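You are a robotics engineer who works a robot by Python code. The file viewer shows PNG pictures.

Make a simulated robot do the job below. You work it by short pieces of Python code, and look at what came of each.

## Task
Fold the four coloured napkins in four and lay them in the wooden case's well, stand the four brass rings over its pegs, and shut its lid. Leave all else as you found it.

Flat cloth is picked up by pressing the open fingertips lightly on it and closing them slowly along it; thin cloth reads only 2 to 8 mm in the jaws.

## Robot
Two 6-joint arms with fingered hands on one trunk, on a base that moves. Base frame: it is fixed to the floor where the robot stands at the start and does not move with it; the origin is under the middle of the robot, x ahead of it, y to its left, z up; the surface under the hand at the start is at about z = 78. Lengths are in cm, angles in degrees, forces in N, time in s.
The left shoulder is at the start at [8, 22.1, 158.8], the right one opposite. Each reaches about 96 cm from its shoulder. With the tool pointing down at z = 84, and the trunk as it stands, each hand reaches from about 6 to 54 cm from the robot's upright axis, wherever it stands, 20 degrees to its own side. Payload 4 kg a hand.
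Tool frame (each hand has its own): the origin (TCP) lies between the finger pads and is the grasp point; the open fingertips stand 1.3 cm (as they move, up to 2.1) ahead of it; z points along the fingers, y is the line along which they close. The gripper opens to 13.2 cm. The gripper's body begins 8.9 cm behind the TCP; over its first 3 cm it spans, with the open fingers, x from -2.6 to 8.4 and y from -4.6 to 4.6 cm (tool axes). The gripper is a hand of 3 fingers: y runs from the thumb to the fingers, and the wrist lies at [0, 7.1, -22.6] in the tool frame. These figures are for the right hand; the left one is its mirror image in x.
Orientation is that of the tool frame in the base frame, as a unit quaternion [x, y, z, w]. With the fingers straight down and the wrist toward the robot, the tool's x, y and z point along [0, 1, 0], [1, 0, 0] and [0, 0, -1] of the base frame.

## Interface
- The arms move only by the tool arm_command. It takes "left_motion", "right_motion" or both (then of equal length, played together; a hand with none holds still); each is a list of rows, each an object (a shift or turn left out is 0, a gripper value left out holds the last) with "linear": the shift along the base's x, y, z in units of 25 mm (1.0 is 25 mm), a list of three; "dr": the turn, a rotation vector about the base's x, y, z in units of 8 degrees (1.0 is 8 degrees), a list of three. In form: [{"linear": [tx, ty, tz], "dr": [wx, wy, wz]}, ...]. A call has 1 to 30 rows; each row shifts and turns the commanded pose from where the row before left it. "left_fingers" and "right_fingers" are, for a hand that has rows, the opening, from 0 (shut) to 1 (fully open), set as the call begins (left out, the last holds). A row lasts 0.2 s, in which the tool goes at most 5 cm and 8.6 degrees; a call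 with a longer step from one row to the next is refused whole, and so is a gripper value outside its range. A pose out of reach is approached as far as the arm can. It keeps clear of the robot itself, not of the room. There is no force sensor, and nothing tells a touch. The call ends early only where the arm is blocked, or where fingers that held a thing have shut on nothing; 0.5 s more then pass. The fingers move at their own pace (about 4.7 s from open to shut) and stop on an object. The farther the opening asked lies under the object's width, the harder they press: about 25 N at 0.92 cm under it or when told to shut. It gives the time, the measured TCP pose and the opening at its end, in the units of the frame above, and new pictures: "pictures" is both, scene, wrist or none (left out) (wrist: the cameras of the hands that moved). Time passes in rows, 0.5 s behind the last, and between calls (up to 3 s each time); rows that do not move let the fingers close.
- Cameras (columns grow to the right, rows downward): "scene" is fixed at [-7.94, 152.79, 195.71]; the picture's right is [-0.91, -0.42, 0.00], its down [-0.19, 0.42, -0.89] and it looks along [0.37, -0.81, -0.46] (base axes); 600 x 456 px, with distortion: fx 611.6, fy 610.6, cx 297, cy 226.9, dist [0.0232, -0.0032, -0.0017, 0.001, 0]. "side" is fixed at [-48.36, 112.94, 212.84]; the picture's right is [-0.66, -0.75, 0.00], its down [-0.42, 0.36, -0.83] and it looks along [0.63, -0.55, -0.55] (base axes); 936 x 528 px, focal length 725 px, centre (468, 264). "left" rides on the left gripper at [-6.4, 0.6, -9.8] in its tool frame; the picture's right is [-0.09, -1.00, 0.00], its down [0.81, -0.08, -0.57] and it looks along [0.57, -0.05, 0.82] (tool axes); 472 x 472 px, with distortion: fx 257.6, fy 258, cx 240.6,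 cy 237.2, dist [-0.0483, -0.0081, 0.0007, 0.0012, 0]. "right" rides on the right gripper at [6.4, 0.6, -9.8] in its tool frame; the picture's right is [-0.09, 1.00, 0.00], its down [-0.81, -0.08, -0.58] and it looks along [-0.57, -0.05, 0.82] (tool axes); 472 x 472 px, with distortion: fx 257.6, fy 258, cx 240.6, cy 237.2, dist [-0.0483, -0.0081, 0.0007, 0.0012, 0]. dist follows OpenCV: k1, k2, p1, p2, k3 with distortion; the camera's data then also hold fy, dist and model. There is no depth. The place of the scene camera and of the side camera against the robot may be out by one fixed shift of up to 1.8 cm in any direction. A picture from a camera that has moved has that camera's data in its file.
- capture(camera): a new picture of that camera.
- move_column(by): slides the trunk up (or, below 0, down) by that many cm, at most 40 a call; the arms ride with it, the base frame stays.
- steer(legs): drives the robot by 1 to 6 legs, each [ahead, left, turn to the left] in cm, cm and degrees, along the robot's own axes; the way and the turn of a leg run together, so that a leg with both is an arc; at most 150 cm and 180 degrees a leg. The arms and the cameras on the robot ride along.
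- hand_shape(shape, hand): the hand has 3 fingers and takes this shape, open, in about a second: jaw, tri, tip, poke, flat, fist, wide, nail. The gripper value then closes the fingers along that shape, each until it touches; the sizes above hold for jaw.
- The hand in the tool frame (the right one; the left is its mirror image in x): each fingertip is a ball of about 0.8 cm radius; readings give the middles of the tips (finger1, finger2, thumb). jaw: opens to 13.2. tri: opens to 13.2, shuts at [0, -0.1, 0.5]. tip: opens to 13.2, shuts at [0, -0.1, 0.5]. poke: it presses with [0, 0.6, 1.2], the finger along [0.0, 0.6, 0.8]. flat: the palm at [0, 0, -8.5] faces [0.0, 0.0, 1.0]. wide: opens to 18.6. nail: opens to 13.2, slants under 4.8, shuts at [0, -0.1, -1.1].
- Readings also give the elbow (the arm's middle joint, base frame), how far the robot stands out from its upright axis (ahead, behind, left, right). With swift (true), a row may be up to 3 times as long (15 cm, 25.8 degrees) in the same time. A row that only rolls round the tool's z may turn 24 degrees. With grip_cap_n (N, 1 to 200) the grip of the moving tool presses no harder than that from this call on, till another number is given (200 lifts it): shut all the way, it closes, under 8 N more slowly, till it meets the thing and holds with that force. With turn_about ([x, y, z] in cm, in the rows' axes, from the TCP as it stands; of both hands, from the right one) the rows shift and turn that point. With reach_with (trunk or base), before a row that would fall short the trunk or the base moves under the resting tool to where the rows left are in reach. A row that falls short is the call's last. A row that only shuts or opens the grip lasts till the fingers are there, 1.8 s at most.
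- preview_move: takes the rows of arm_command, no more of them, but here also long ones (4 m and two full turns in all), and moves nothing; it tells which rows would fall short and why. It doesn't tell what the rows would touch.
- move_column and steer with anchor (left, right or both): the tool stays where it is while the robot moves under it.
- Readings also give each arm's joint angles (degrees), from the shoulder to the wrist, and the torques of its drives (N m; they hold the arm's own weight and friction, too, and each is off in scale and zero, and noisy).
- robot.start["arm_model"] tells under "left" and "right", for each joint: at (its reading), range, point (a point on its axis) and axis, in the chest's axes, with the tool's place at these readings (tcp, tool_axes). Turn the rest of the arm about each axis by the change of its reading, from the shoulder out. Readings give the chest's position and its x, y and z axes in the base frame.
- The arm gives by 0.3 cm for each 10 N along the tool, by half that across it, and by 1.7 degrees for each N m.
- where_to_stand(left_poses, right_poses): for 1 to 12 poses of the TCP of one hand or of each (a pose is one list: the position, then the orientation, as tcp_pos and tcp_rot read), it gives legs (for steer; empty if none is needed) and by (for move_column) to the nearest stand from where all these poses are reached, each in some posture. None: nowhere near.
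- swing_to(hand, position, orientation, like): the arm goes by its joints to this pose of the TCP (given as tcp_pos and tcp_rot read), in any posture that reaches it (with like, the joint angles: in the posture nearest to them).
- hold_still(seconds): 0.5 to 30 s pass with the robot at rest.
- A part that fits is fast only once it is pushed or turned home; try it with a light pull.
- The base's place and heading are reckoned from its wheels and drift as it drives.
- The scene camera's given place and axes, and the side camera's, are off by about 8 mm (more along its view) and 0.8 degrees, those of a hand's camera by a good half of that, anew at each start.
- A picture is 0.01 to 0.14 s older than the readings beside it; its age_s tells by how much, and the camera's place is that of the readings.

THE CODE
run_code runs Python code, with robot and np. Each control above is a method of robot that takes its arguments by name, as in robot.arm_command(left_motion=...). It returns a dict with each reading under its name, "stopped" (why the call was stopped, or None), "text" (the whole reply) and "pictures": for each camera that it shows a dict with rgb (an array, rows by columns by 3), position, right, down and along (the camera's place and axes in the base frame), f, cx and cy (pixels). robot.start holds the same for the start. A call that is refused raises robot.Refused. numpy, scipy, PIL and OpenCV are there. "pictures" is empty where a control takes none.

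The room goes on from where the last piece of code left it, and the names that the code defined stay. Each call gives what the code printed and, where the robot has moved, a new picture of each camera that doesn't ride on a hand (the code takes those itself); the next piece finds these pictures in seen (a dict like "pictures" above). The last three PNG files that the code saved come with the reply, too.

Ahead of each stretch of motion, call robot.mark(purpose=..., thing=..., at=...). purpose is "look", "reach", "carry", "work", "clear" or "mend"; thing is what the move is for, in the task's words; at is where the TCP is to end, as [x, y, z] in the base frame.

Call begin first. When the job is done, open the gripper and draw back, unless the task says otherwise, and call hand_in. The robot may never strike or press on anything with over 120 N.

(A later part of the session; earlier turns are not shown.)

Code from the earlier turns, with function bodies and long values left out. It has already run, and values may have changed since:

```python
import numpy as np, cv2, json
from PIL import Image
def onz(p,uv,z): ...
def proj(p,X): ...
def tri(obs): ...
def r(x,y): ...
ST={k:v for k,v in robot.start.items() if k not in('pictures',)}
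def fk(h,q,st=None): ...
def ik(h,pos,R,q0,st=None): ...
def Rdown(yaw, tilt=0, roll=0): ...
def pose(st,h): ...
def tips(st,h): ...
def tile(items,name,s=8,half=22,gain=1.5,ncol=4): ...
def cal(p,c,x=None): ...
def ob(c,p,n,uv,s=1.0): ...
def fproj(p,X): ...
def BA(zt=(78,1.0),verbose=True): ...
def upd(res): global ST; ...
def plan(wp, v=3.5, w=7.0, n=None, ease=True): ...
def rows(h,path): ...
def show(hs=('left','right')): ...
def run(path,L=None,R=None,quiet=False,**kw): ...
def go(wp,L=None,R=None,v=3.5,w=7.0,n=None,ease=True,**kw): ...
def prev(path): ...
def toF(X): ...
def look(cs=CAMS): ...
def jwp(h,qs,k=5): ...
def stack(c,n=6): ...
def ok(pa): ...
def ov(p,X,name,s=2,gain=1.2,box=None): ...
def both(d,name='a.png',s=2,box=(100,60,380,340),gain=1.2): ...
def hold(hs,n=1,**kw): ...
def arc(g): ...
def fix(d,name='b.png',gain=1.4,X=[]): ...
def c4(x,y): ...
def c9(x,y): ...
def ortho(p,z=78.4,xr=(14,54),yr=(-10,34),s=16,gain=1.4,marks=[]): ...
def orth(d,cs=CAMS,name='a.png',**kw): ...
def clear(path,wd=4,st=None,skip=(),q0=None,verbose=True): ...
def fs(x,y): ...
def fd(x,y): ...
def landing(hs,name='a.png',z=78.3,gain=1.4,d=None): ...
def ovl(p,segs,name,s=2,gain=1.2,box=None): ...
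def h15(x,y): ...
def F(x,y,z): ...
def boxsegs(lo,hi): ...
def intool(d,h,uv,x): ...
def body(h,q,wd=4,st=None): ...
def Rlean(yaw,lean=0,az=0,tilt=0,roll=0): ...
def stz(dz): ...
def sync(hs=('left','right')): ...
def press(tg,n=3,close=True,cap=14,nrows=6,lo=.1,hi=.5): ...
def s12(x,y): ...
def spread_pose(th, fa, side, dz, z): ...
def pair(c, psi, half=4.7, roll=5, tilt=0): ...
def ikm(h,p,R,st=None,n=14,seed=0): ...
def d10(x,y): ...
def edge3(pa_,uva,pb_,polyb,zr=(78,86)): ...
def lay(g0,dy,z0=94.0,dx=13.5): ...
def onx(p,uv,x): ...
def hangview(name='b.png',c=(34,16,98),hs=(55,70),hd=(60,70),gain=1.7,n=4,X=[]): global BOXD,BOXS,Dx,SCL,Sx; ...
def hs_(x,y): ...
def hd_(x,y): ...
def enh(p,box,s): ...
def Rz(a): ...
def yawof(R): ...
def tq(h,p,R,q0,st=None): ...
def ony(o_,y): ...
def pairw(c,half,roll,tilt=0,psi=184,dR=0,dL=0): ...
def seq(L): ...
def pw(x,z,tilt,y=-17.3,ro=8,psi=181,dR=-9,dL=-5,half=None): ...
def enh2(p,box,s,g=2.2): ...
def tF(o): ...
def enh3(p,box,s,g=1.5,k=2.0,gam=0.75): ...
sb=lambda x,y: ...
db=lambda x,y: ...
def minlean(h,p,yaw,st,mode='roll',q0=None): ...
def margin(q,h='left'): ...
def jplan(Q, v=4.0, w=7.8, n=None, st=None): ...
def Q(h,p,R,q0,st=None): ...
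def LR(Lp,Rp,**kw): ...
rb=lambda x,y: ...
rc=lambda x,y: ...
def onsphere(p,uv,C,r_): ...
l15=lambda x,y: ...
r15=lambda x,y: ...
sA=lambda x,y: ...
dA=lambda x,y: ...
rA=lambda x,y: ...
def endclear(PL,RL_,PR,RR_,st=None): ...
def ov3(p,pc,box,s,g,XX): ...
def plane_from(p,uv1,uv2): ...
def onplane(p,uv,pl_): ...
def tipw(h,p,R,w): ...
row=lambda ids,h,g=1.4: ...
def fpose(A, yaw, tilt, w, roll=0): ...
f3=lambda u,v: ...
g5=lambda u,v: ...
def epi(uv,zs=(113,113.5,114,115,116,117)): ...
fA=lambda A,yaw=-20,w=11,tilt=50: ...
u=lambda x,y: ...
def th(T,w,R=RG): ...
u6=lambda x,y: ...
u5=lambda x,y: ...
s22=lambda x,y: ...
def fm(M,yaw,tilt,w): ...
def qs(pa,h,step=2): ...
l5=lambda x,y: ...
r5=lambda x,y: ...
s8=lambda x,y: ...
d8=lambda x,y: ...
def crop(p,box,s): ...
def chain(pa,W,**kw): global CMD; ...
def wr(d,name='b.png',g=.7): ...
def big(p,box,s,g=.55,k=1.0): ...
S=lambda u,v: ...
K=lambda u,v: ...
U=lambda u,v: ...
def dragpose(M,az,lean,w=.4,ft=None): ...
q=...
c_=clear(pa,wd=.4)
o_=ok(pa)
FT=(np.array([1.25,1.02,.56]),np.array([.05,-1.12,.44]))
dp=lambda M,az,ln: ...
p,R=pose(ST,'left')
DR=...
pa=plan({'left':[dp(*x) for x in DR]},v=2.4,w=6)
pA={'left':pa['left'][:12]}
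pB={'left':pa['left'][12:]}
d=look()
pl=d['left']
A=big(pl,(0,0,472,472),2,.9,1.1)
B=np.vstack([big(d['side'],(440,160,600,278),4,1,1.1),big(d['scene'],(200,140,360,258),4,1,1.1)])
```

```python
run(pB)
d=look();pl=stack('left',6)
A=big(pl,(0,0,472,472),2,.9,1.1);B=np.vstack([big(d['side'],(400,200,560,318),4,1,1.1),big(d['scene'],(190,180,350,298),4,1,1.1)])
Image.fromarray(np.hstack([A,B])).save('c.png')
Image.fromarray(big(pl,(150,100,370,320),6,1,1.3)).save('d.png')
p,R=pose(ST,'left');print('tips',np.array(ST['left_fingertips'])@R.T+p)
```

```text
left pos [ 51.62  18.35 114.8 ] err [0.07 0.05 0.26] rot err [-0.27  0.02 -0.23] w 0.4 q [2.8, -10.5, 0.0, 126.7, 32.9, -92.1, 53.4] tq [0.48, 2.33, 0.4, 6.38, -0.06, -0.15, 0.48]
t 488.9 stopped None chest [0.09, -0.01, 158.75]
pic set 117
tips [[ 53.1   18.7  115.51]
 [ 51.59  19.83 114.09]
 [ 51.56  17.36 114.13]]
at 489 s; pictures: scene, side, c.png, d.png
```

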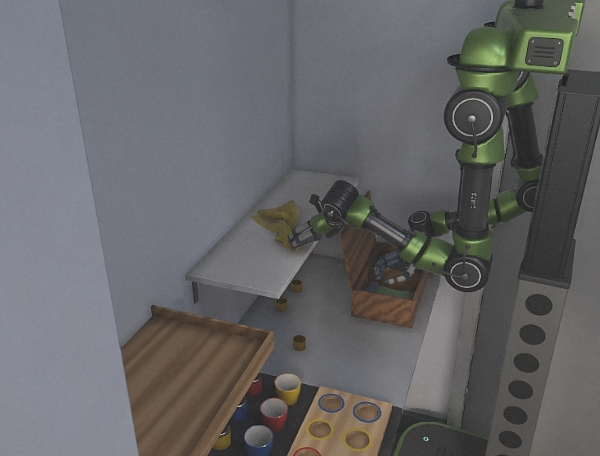

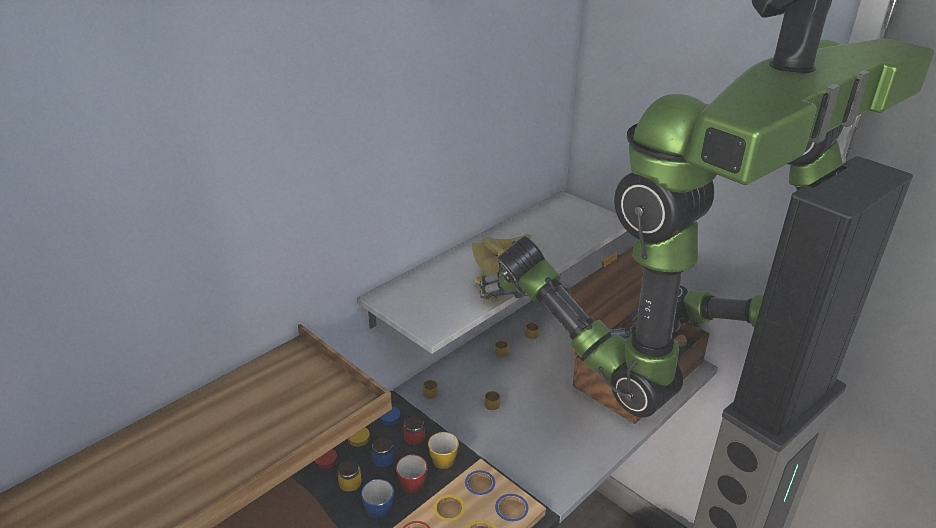

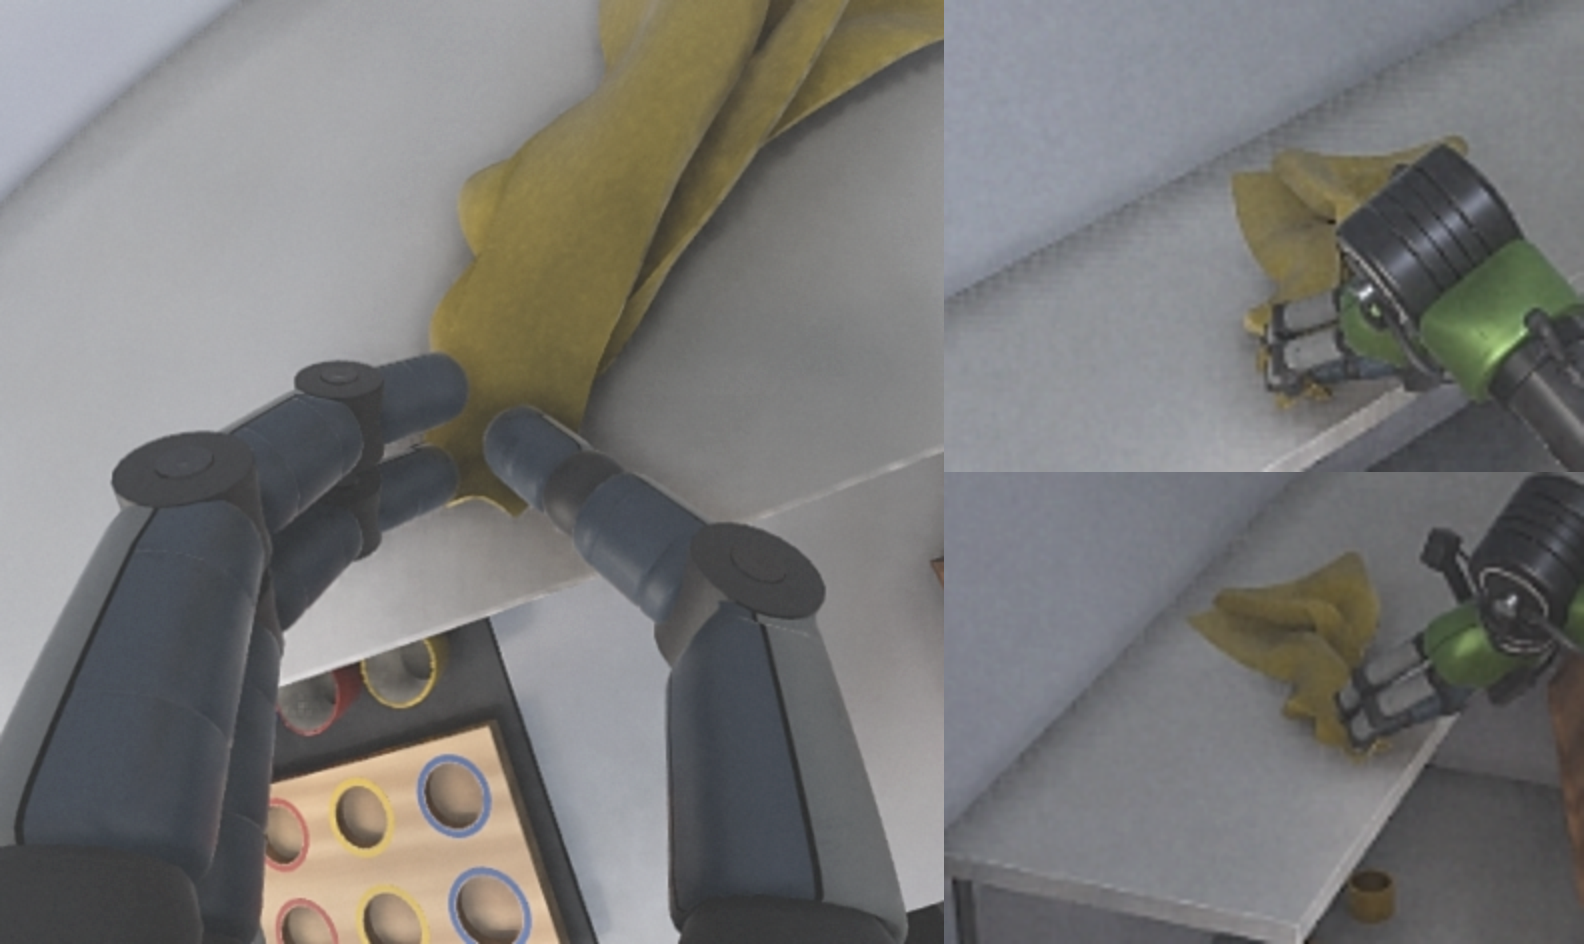

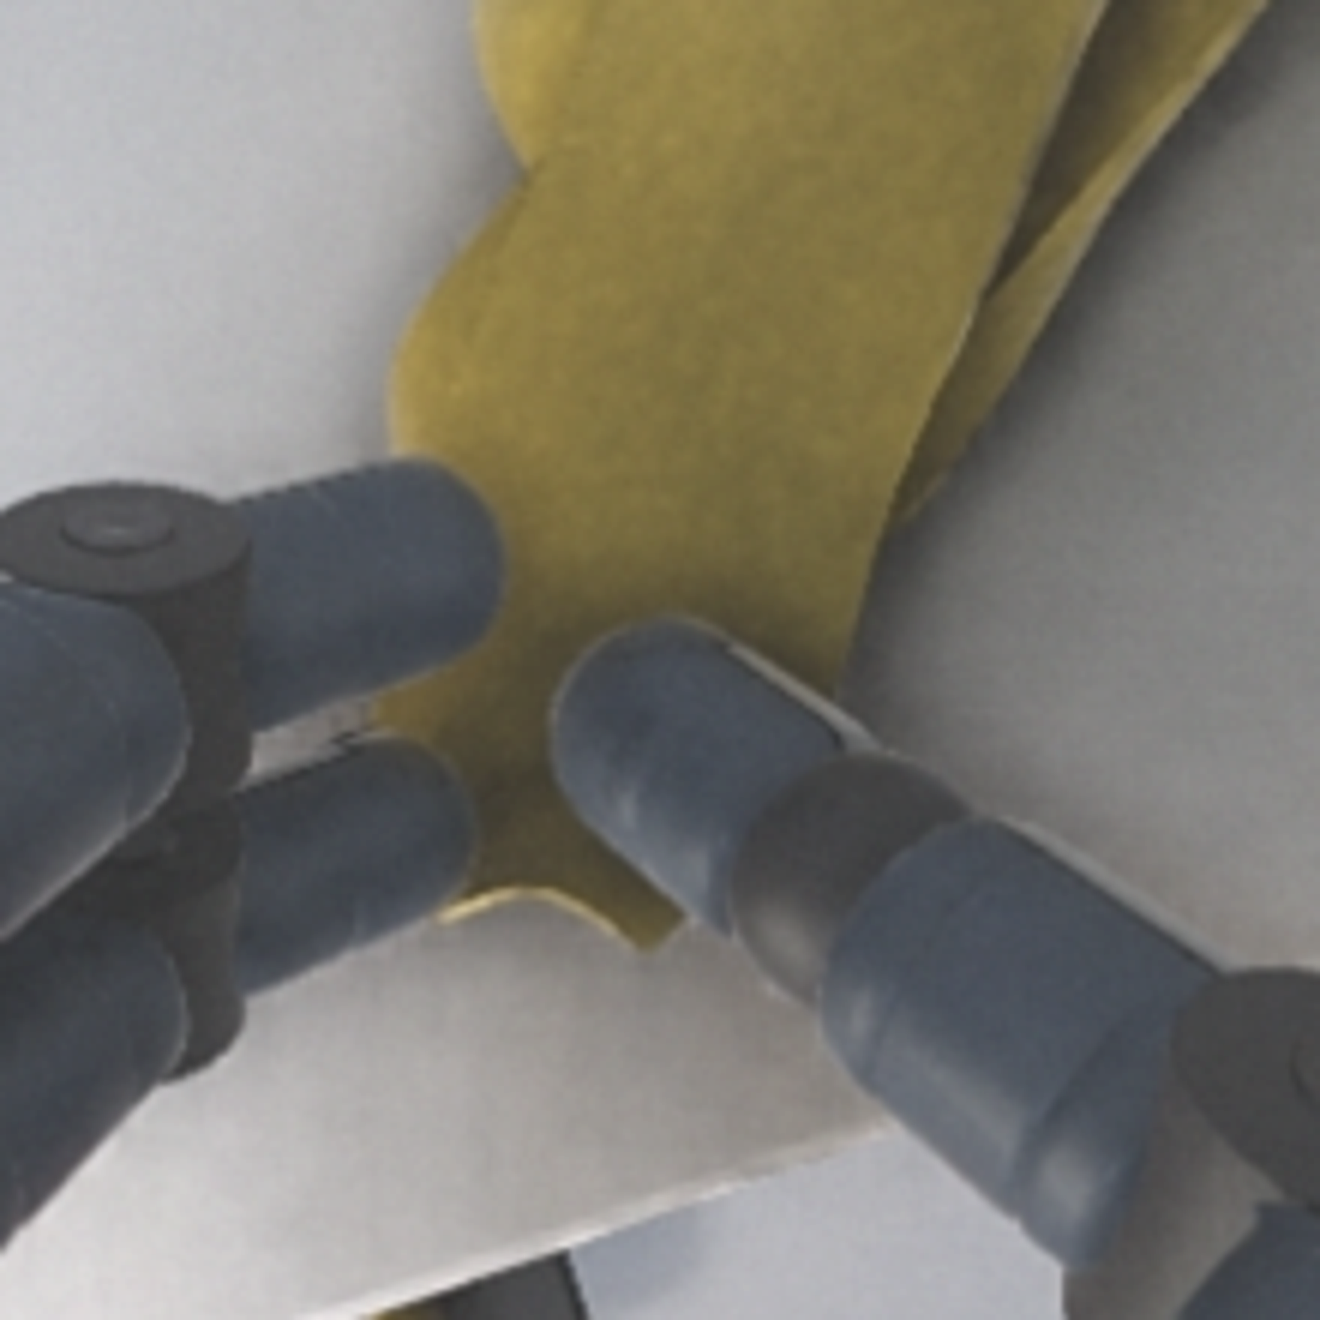

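```python
W=[dp((49.0,18.7,113.78),5,47)]
pa=plan({'left':W},n=2)
hov=fA((51.2,19.0,117.3),-8,6.5,52)
W2=[dp((49.0,18.7,115.6),3,48),(np.array([48.6,18.9,116.6]),Rlean(32,51,-2)),hov]
al,p2=chain(pa,{'left':W2},v=2,w=7)
print(hov[0],tipw('left',*hov,6.5))
for (p,R),w in zip(p2['left'],np.minimum(6.5,.4+.56*np.arange(1,40))): print(tipw('left',p,R,w)[2],round(w,1),end='; ')
print()
print(clear({'left':[hov]},wd=6.5),clear(p2,wd=3),ok(al))
```

```text
[ 48.29  18.22 114.53] [[ 51.4  19.  117.4]
 [ 51.   16.6 117.4]
 [ 46.1  18.5 111. ]]
[ 49.   17.3 114.6] 1.0; [ 48.8  17.  115.5] 1.5; [ 48.5  17.  115.3] 2.1; [ 48.2  17.1 115.1] 2.6; [ 47.8  17.2 114.9] 3.2; [ 47.5  17.4 114.6] 3.8; [ 47.1  17.5 114.3] 4.3; [ 46.8  17.6 113.8] 4.9; [ 46.6  17.8 113.1] 5.4; [ 46.3  18.  112.4] 6.0; [ 46.1  18.3 111.7] 6.5; [ 46.1  18.5 111.3] 6.5; [ 46.1  18.5 111. ] 6.5; 
left 1 rows ikerr 0.0 qend [  -4.  -13.    0.  131.    1. -106.   -4.] maxdq 57.0 {'shelf': (0.7, 'th', 0)}
between arms (20.1, 'cam', 'cam', 0)
left 13 rows ikerr 0.0 qend [  -4.  -13.    0.  131.    1. -106.   -4.] maxdq 6.0 {'shelf': (-0.3, 'th', 12)}
between arms (20.1, 'cam', 'cam', 12)
0.7469720086294984 -0.31770687074070025 True
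at 489 s; pictures: scene, side
```

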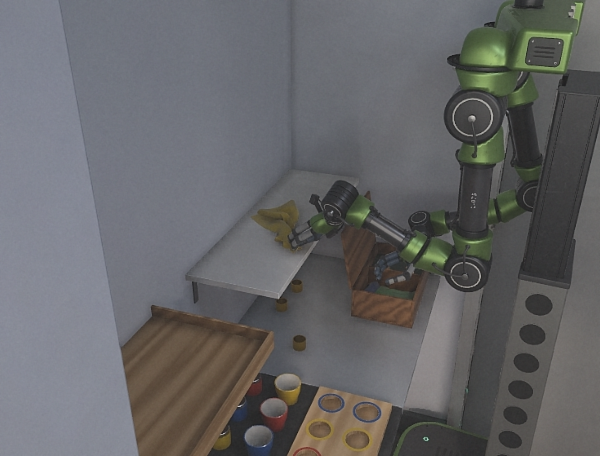

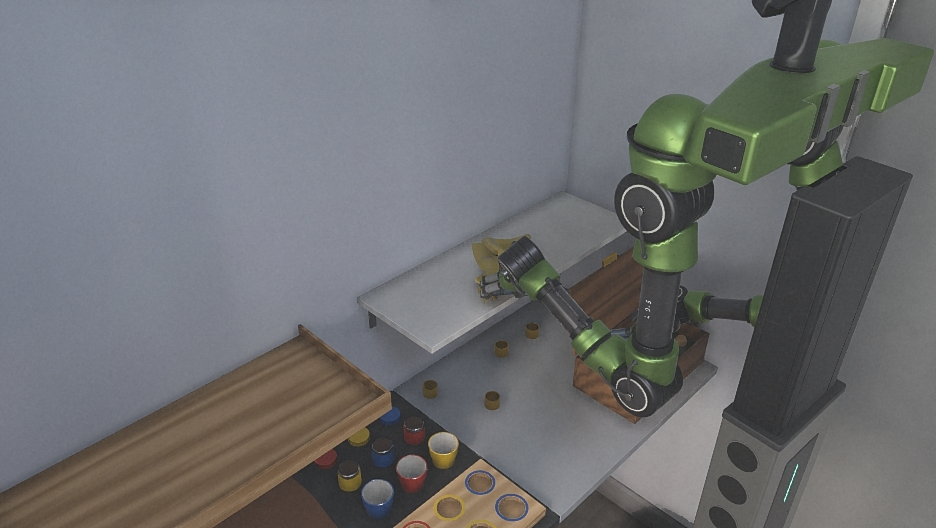

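```python
hov=fA((50.0,19.9,117.8),-8,7,53)
W2=[dp((48.9,18.7,115.9),3,48),(np.array([47.9,19.0,117.0]),Rlean(32,52,-2)),hov]
al,p2=chain(pa,{'left':W2},v=2,w=7)
for (p,R),w in zip(p2['left'],np.minimum(7,.4+.56*np.arange(1,40))): print(tipw('left',p,R,w)[2],round(w,1),end='; ')
c_=clear({'left':[hov]},wd=7);o_=ok(al);print(c_,o_)
if c_>1 and o_:
    run(pa,quiet=True)
    robot.mark(purpose='reach',thing='yellow napkin',at=[47,19,112])
    run(p2,L=7)
    d=look();pl=stack('left',6)
    A=big(pl,(0,0,472,472),2,.9,1.1);B=np.vstack([big(d['side'],(450,250,530,309),8,1,1.1),big(d['scene'],(250,205,330,264),8,1,1.1)])
    Image.fromarray(np.hstack([A,B])).save('c.png')
    Image.fromarray(big(pl,(120,130,340,350),6,1,1.3)).save('d.png')
```

```text
[ 48.9  17.3 114.6] 1.0; [ 48.7  17.  115.8] 1.5; [ 48.4  17.  115.7] 2.1; [ 47.9  17.  115.5] 2.6; [ 47.4  17.2 115.3] 3.2; [ 46.9  17.4 115. ] 3.8; [ 46.4  17.6 114.7] 4.3; [ 46.   17.8 114.1] 4.9; [ 45.6  18.1 113.5] 5.4; [ 45.2  18.5 112.8] 6.0; [ 44.9  18.9 111.9] 6.6; [ 44.7  19.3 111.3] 7.0; [ 44.7  19.5 111.1] 7.0; left 1 rows ikerr 0.0 qend [  -2.  -16.    0.  133.    1. -104.   -5.] maxdq 59.0 {'shelf': (2.1, 'th', 0)}
between arms (20.1, 'cam', 'cam', 0)
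2.0665703630778083 True
left pos [ 46.95  19.19 114.8 ] err [-0.05  0.06  0.02] rot err [ 0.04  0.12 -0.05] w 7.02 q [-2.2, -16.2, 0.0, 133.6, 1.3, -104.6, -5.4] tq [0.3, 2.82, 0.49, 8.26, -0.16, 0.51, 0.27]
t 492.9 stopped None chest [0.1, 0.01, 158.75]
pic set 118
at 493 s; pictures: scene, side, c.png, d.png
```

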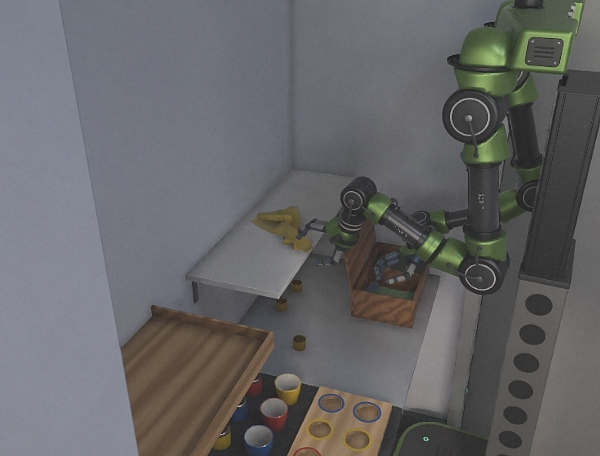

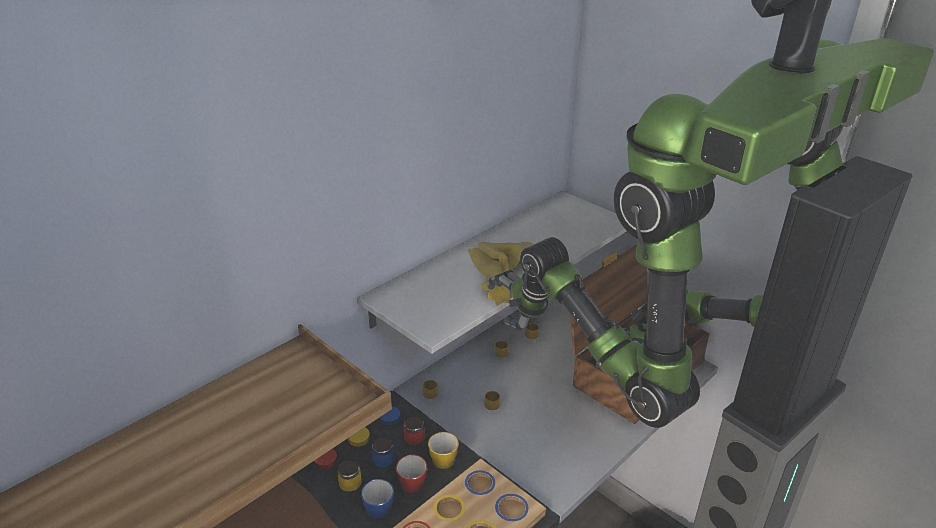

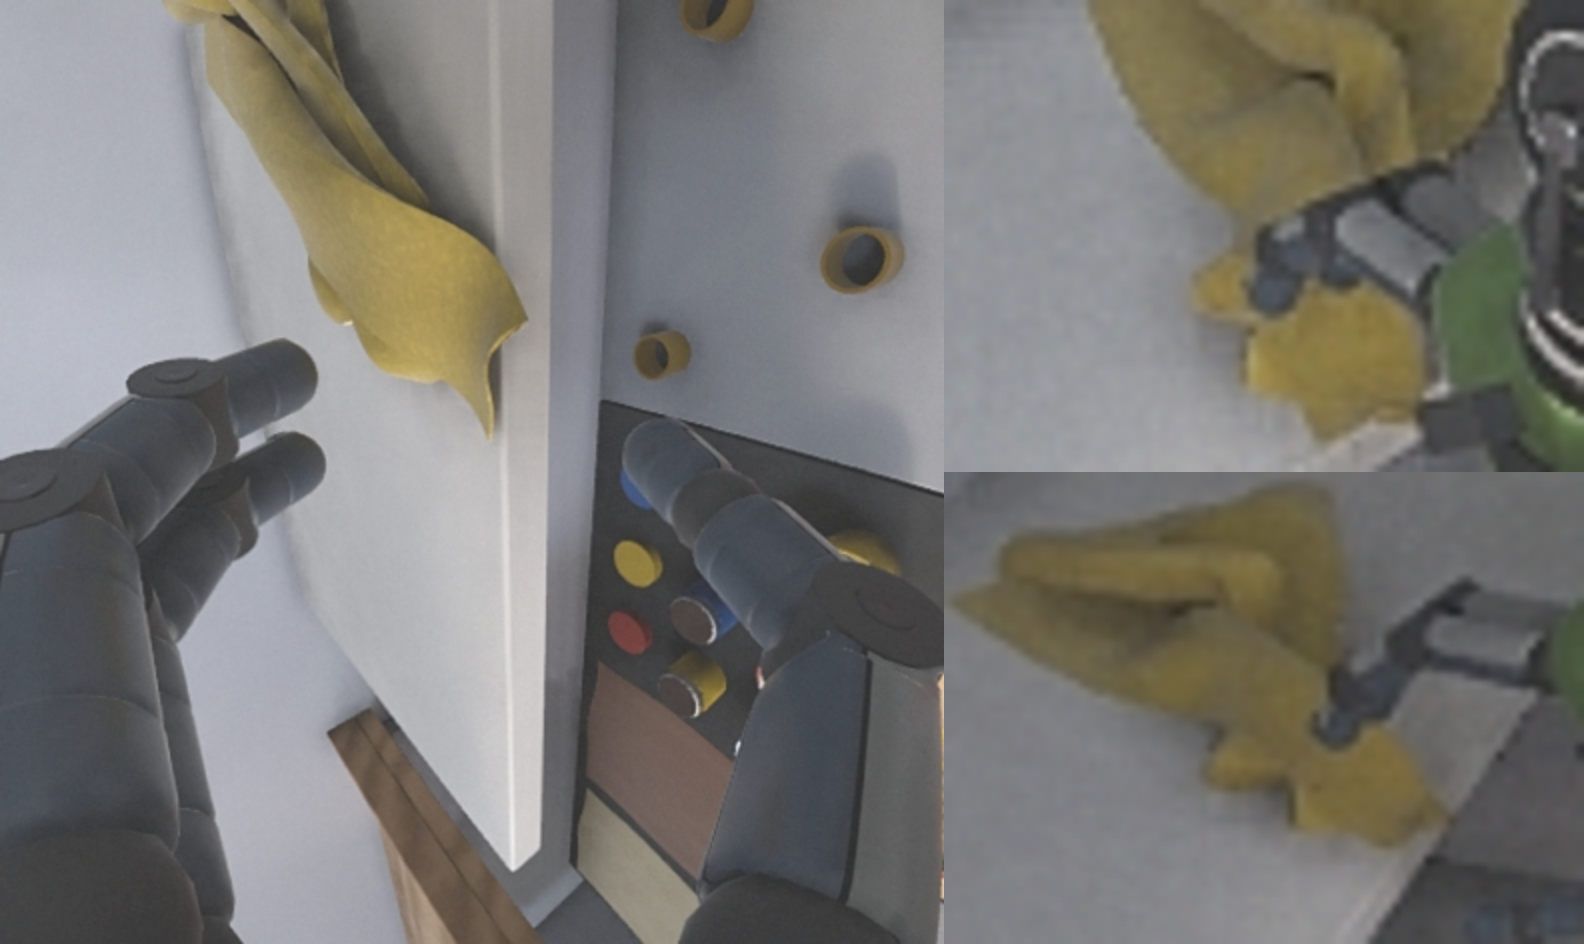

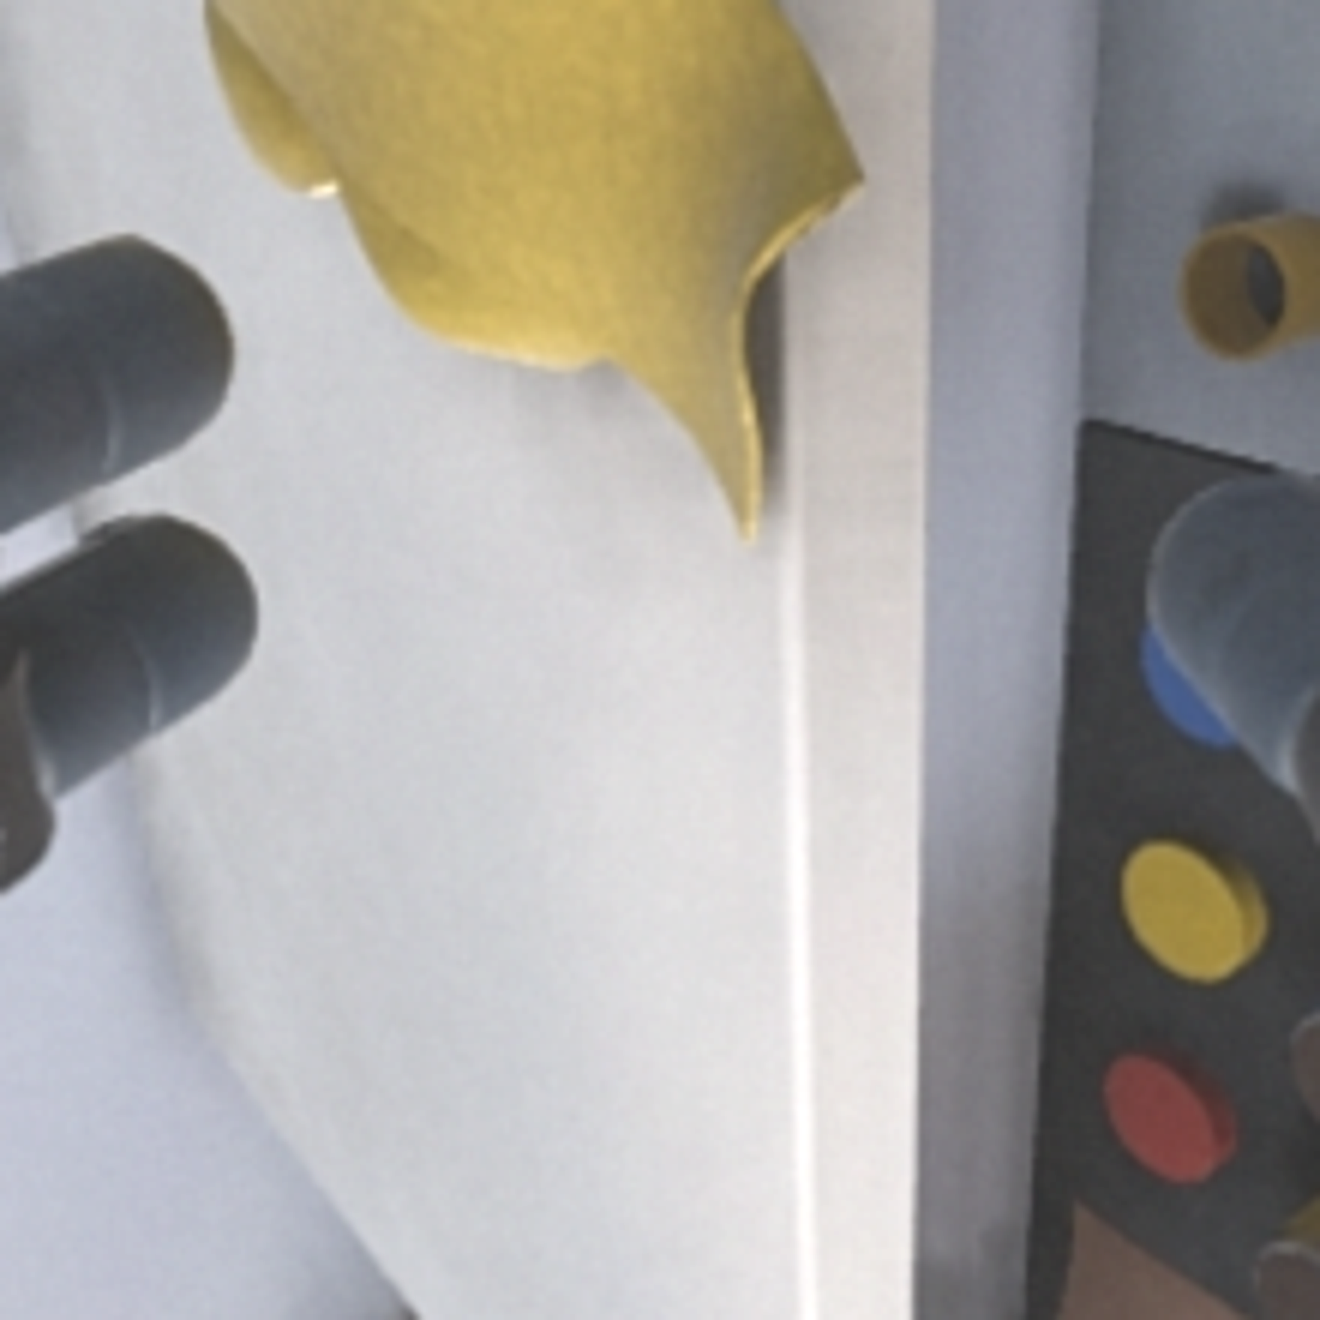

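```python
pl=stack('left',16)
a=pl['rgb'].astype(float)
im=np.array(Image.fromarray(pl['rgb']).crop((195,115,285,230)).resize((90*12,115*12),Image.LANCZOS)).astype(float)
import cv2
bl=cv2.GaussianBlur(im,(0,0),14);im=np.clip((im+1.3*(im-bl))*1.15,0,255).astype(np.uint8)
Image.fromarray(im).save('a.png')
ps=stack('side',10);pc=stack('scene',10)
Image.fromarray(np.hstack([big(ps,(470,272,520,317),14,1,1.25),big(pc,(272,222,322,267),14,1,1.35)])).save('b.png')
Cl=cal(pl,'left');Cs=cal(ps,'side');Cc=cal(pc,'scene')
for nm,uv in [('B1',(120+750/6-.5,130+543/6-.5)),('B2',(120+863/6-.5,130+180/6-.5))]:
    print(nm,onz(Cl,uv,113.2),onz(Cl,uv,113.6))
```

```text
B1 [ 48.36  19.94 113.2 ] [ 47.86  19.64 113.6 ]
B2 [ 47.11  16.56 113.2 ] [ 46.68  16.44 113.6 ]
at 493 s; pictures: a.png, b.png
```

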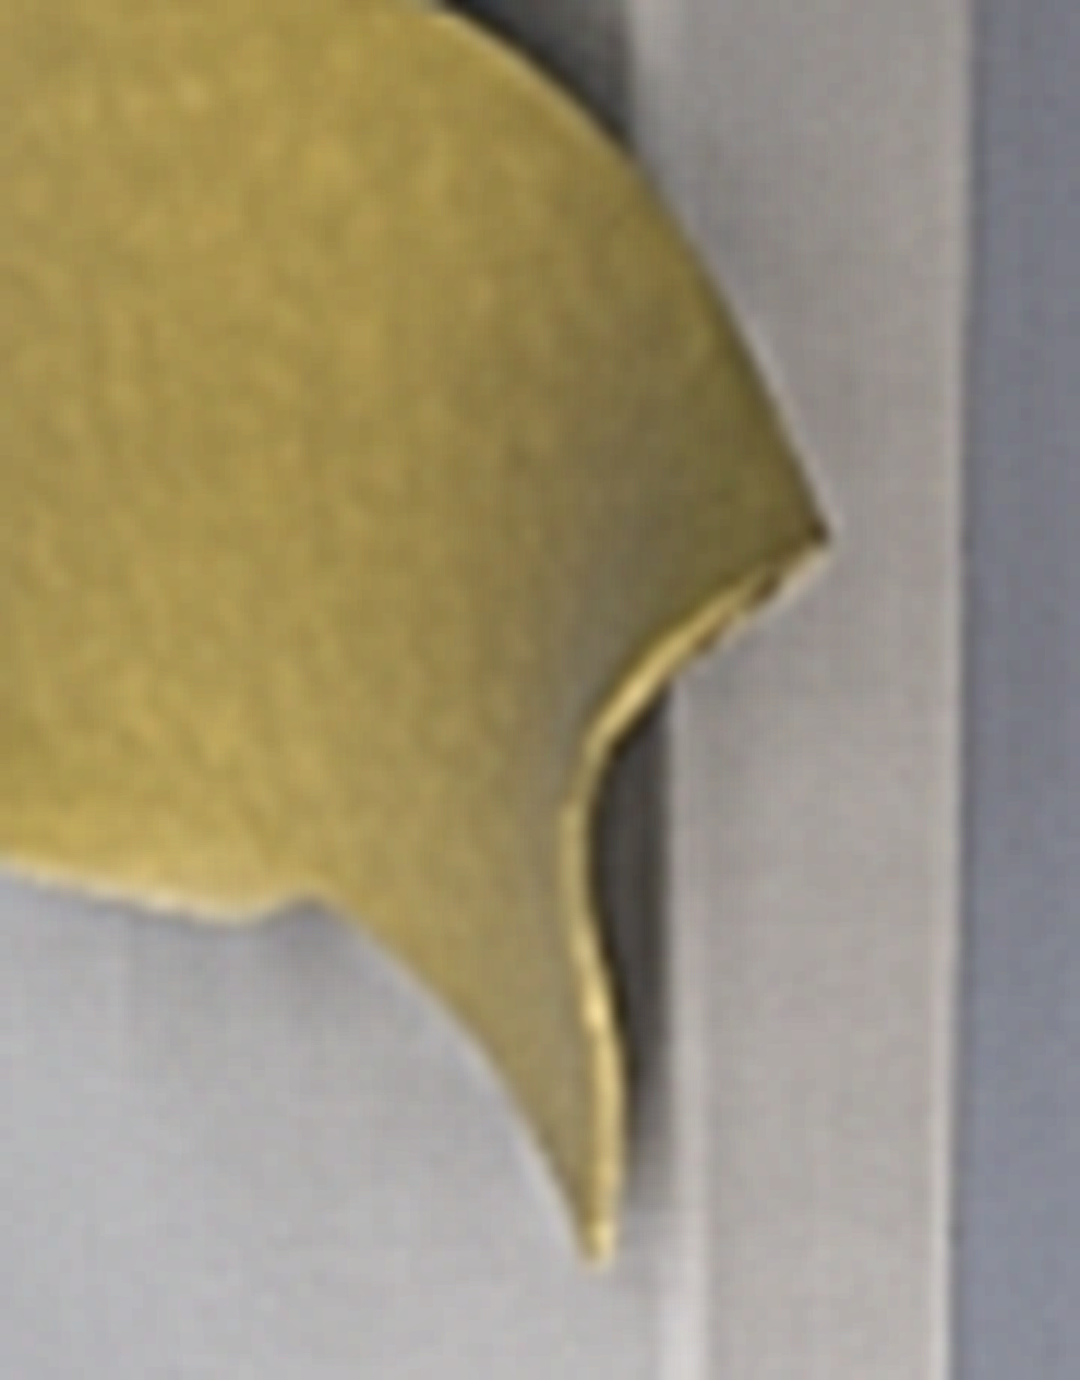

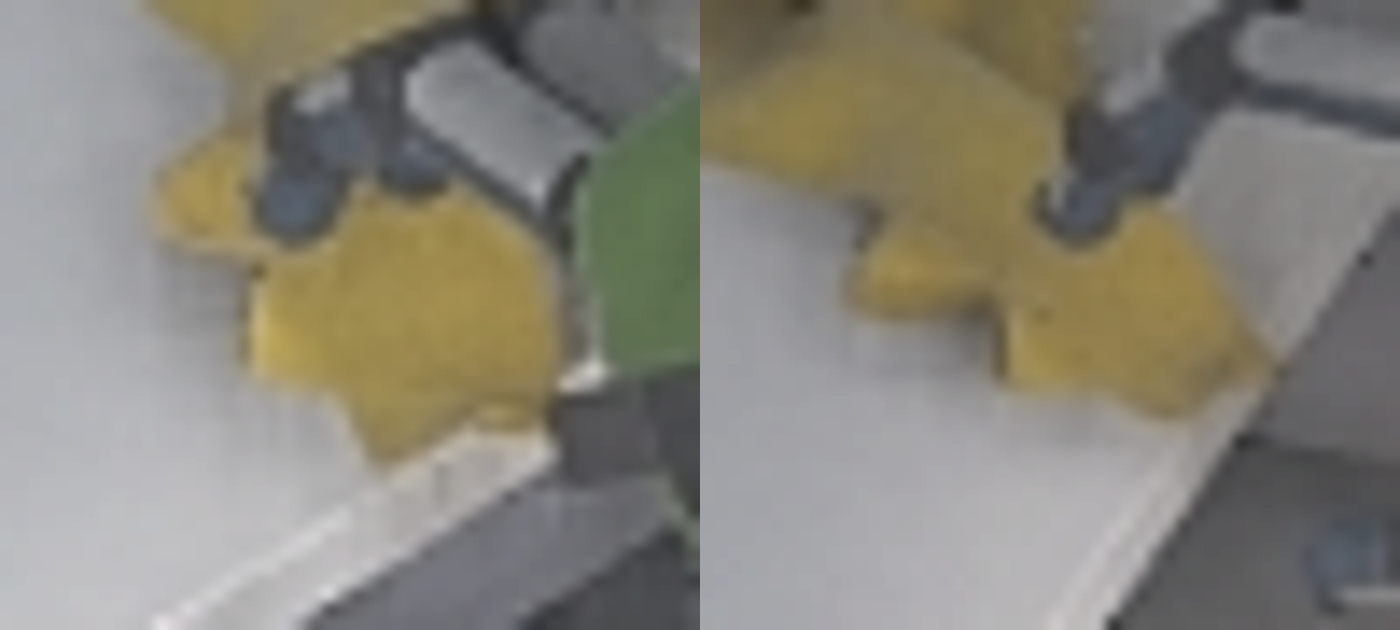

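```python
W=[fm((50.8,17.3,116.8),-18,52,7),fm((51.0,17.05,113.9),-20,51,7)]
pa=plan({'left':W},v=1.6)
W2=[fm((50.0,17.9,113.9),-3,51,7),fm((48.75,18.8,113.9),15,52,7)]
al,p2=chain(pa,{'left':W2},v=1.5,w=6)
print(clear(al,wd=7),ok(al))
print([tipw('left',p,R,7)[:2].round(1).tolist() for p,R in p2['left']])
robot.mark(purpose='work',thing='yellow napkin',at=[45.8,18,111])
run(pa)
p,R=pose(ST,'left');print('tips',np.array(ST['left_fingertips'])@R.T+p)
d=look();pl=stack('left',4)
Image.fromarray(big(pl,(60,90,340,350),5,1,1.3)).save('d.png')
```

```text
left 13 rows ikerr 0.0 qend [ -17.  -17.    0.  127.   -6. -100.   30.] maxdq 8.0 {'shelf': (-0.4, 'f2', 12)}
between arms (15.1, 'tb', 'f1', 12)
-0.41816651283426154 True
[[[51.3, 18.3, 113.9], [50.5, 16.0, 113.9]], [[50.9, 18.5, 113.9], [50.4, 16.2, 113.9]], [[50.5, 18.8, 113.9], [50.1, 16.5, 113.9]], [[50.0, 19.1, 113.9], [49.9, 16.7, 113.9]], [[49.5, 19.4, 113.9], [49.7, 17.0, 113.9]], [[49.0, 19.7, 113.9], [49.4, 17.3, 113.9]], [[48.6, 19.9, 113.9], [49.2, 17.5, 113.9]], [[48.4, 20.0, 113.9], [49.1, 17.6, 113.9]]]
left pos [ 48.04  18.09 110.89] err [-0.02 -0.03  0.06] rot err [ 0.24 -0.08  0.18] w 7.09 q [0.8, -14.2, 0.0, 125.9, 3.7, -101.3, -19.6] tq [-0.09, 3.49, 0.62, 7.2, -0.08, 0.18, 0.22]
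t 495.1 stopped None chest [0.06, 0.01, 158.75]
tips [[ 50.62  15.83 113.96]
 [ 51.32  18.16 113.96]
 [ 45.71  19.02 107.24]]
pic set 119
at 495 s; pictures: scene, side, d.png
```

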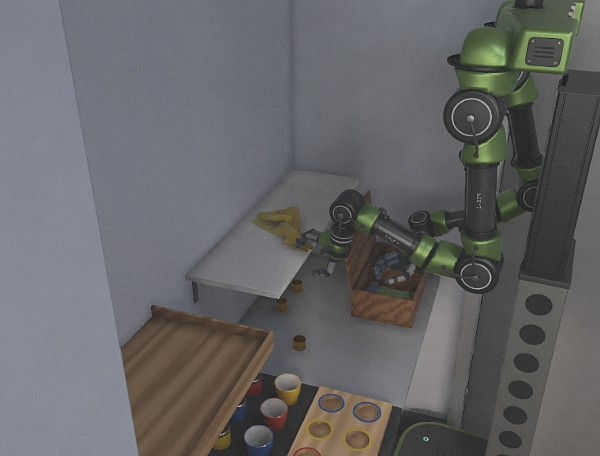

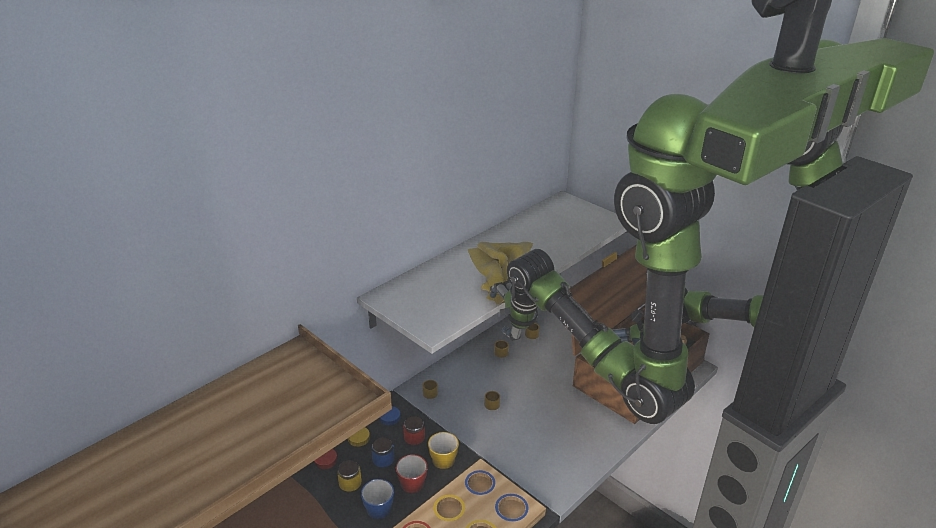

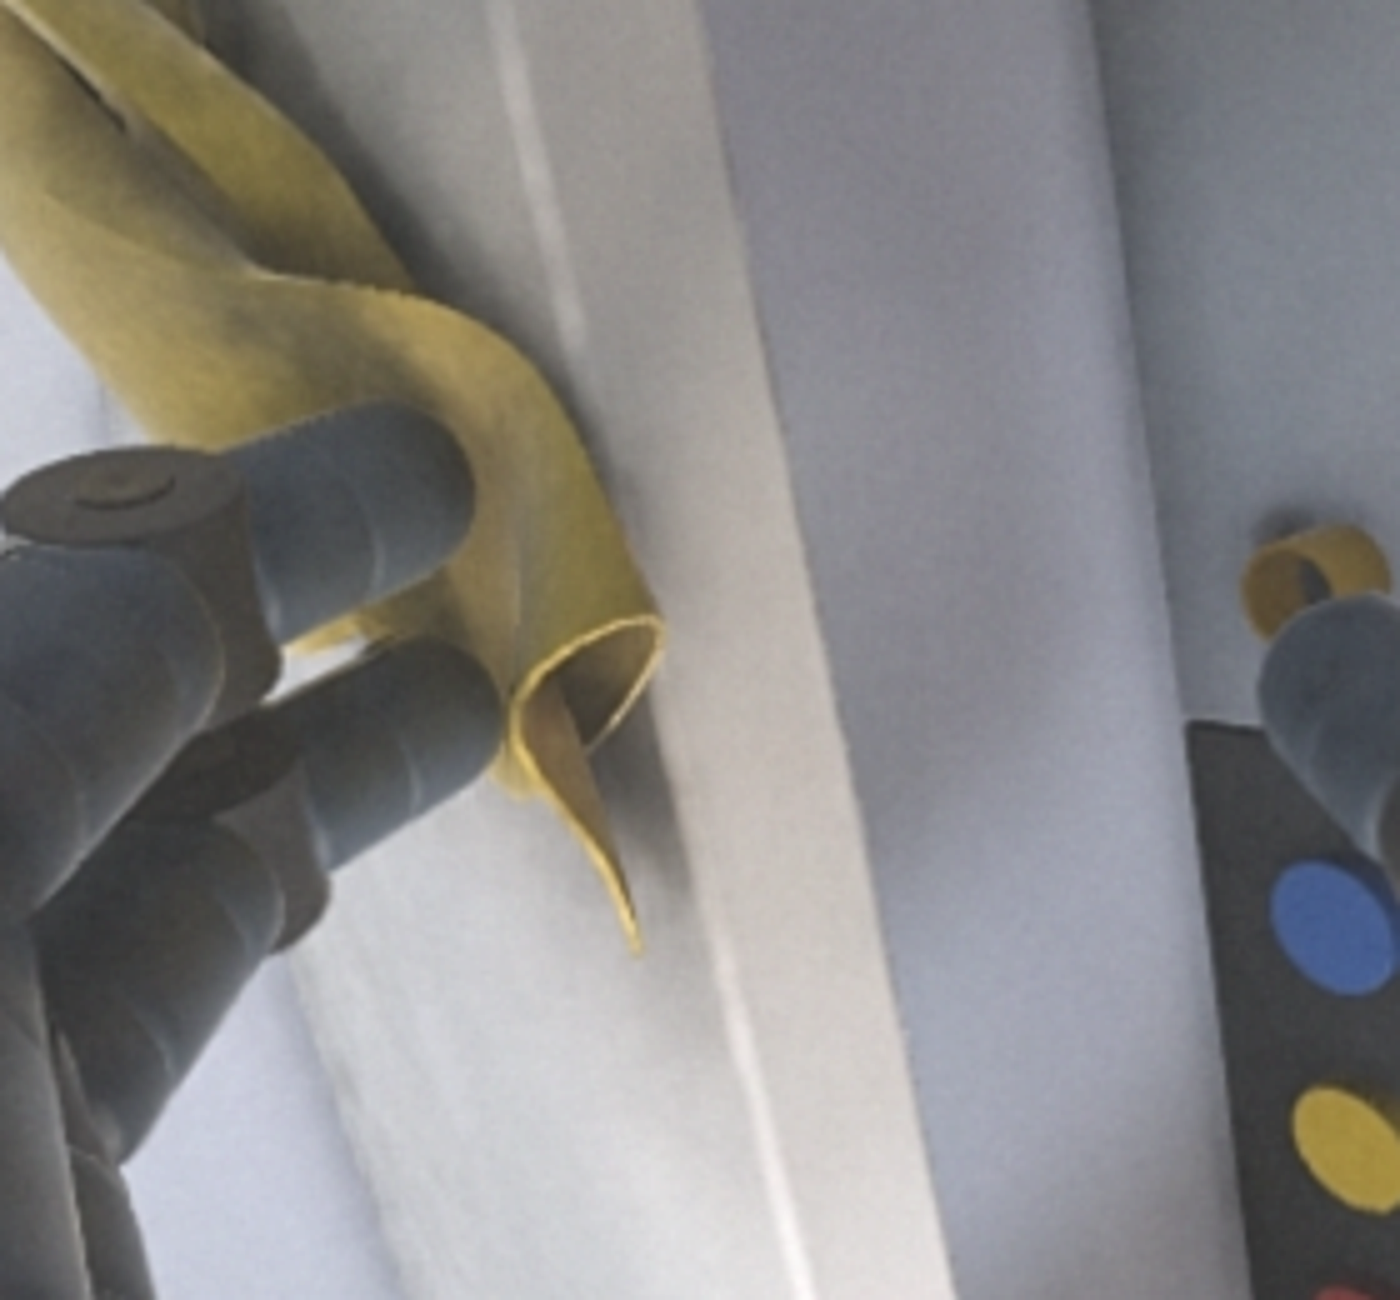

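```python
W2=[fm((50.9,17.1,113.72),-19,51,7),fm((50.0,17.9,113.72),-3,51,7),fm((48.7,18.8,113.72),14,52,7)]
pa=plan({'left':W2},v=1.5,w=6)
print(ok(pa))
run(pa)
p,R=pose(ST,'left');print('tips',np.array(ST['left_fingertips'])@R.T+p)
d=look();pl=stack('left',6)
Image.fromarray(big(pl,(60,90,340,350),5,1,1.3)).save('c.png')
ps=stack('side',6);pc=stack('scene',6)
Image.fromarray(np.hstack([big(ps,(480,275,540,330),11,1,1.25),big(pc,(280,222,340,277),11,1,1.35)])).save('b.png')
```

```text
True
left pos [ 45.75  17.9  110.76] err [ 0.03 -0.16  0.16] rot err [ 0.25 -0.3  -0.16] w 6.98 q [-16.9, -17.6, 0.0, 127.9, -6.5, -99.6, 29.0] tq [0.48, 0.22, 0.77, 5.54, -0.01, -0.71, 0.37]
t 497.3 stopped None chest [0.07, -0.04, 158.75]
tips [[ 48.93  17.48 113.86]
 [ 48.37  19.76 113.9 ]
 [ 43.38  17.4  107.05]]
pic set 120
at 497 s; pictures: scene, side, c.png, b.png
```

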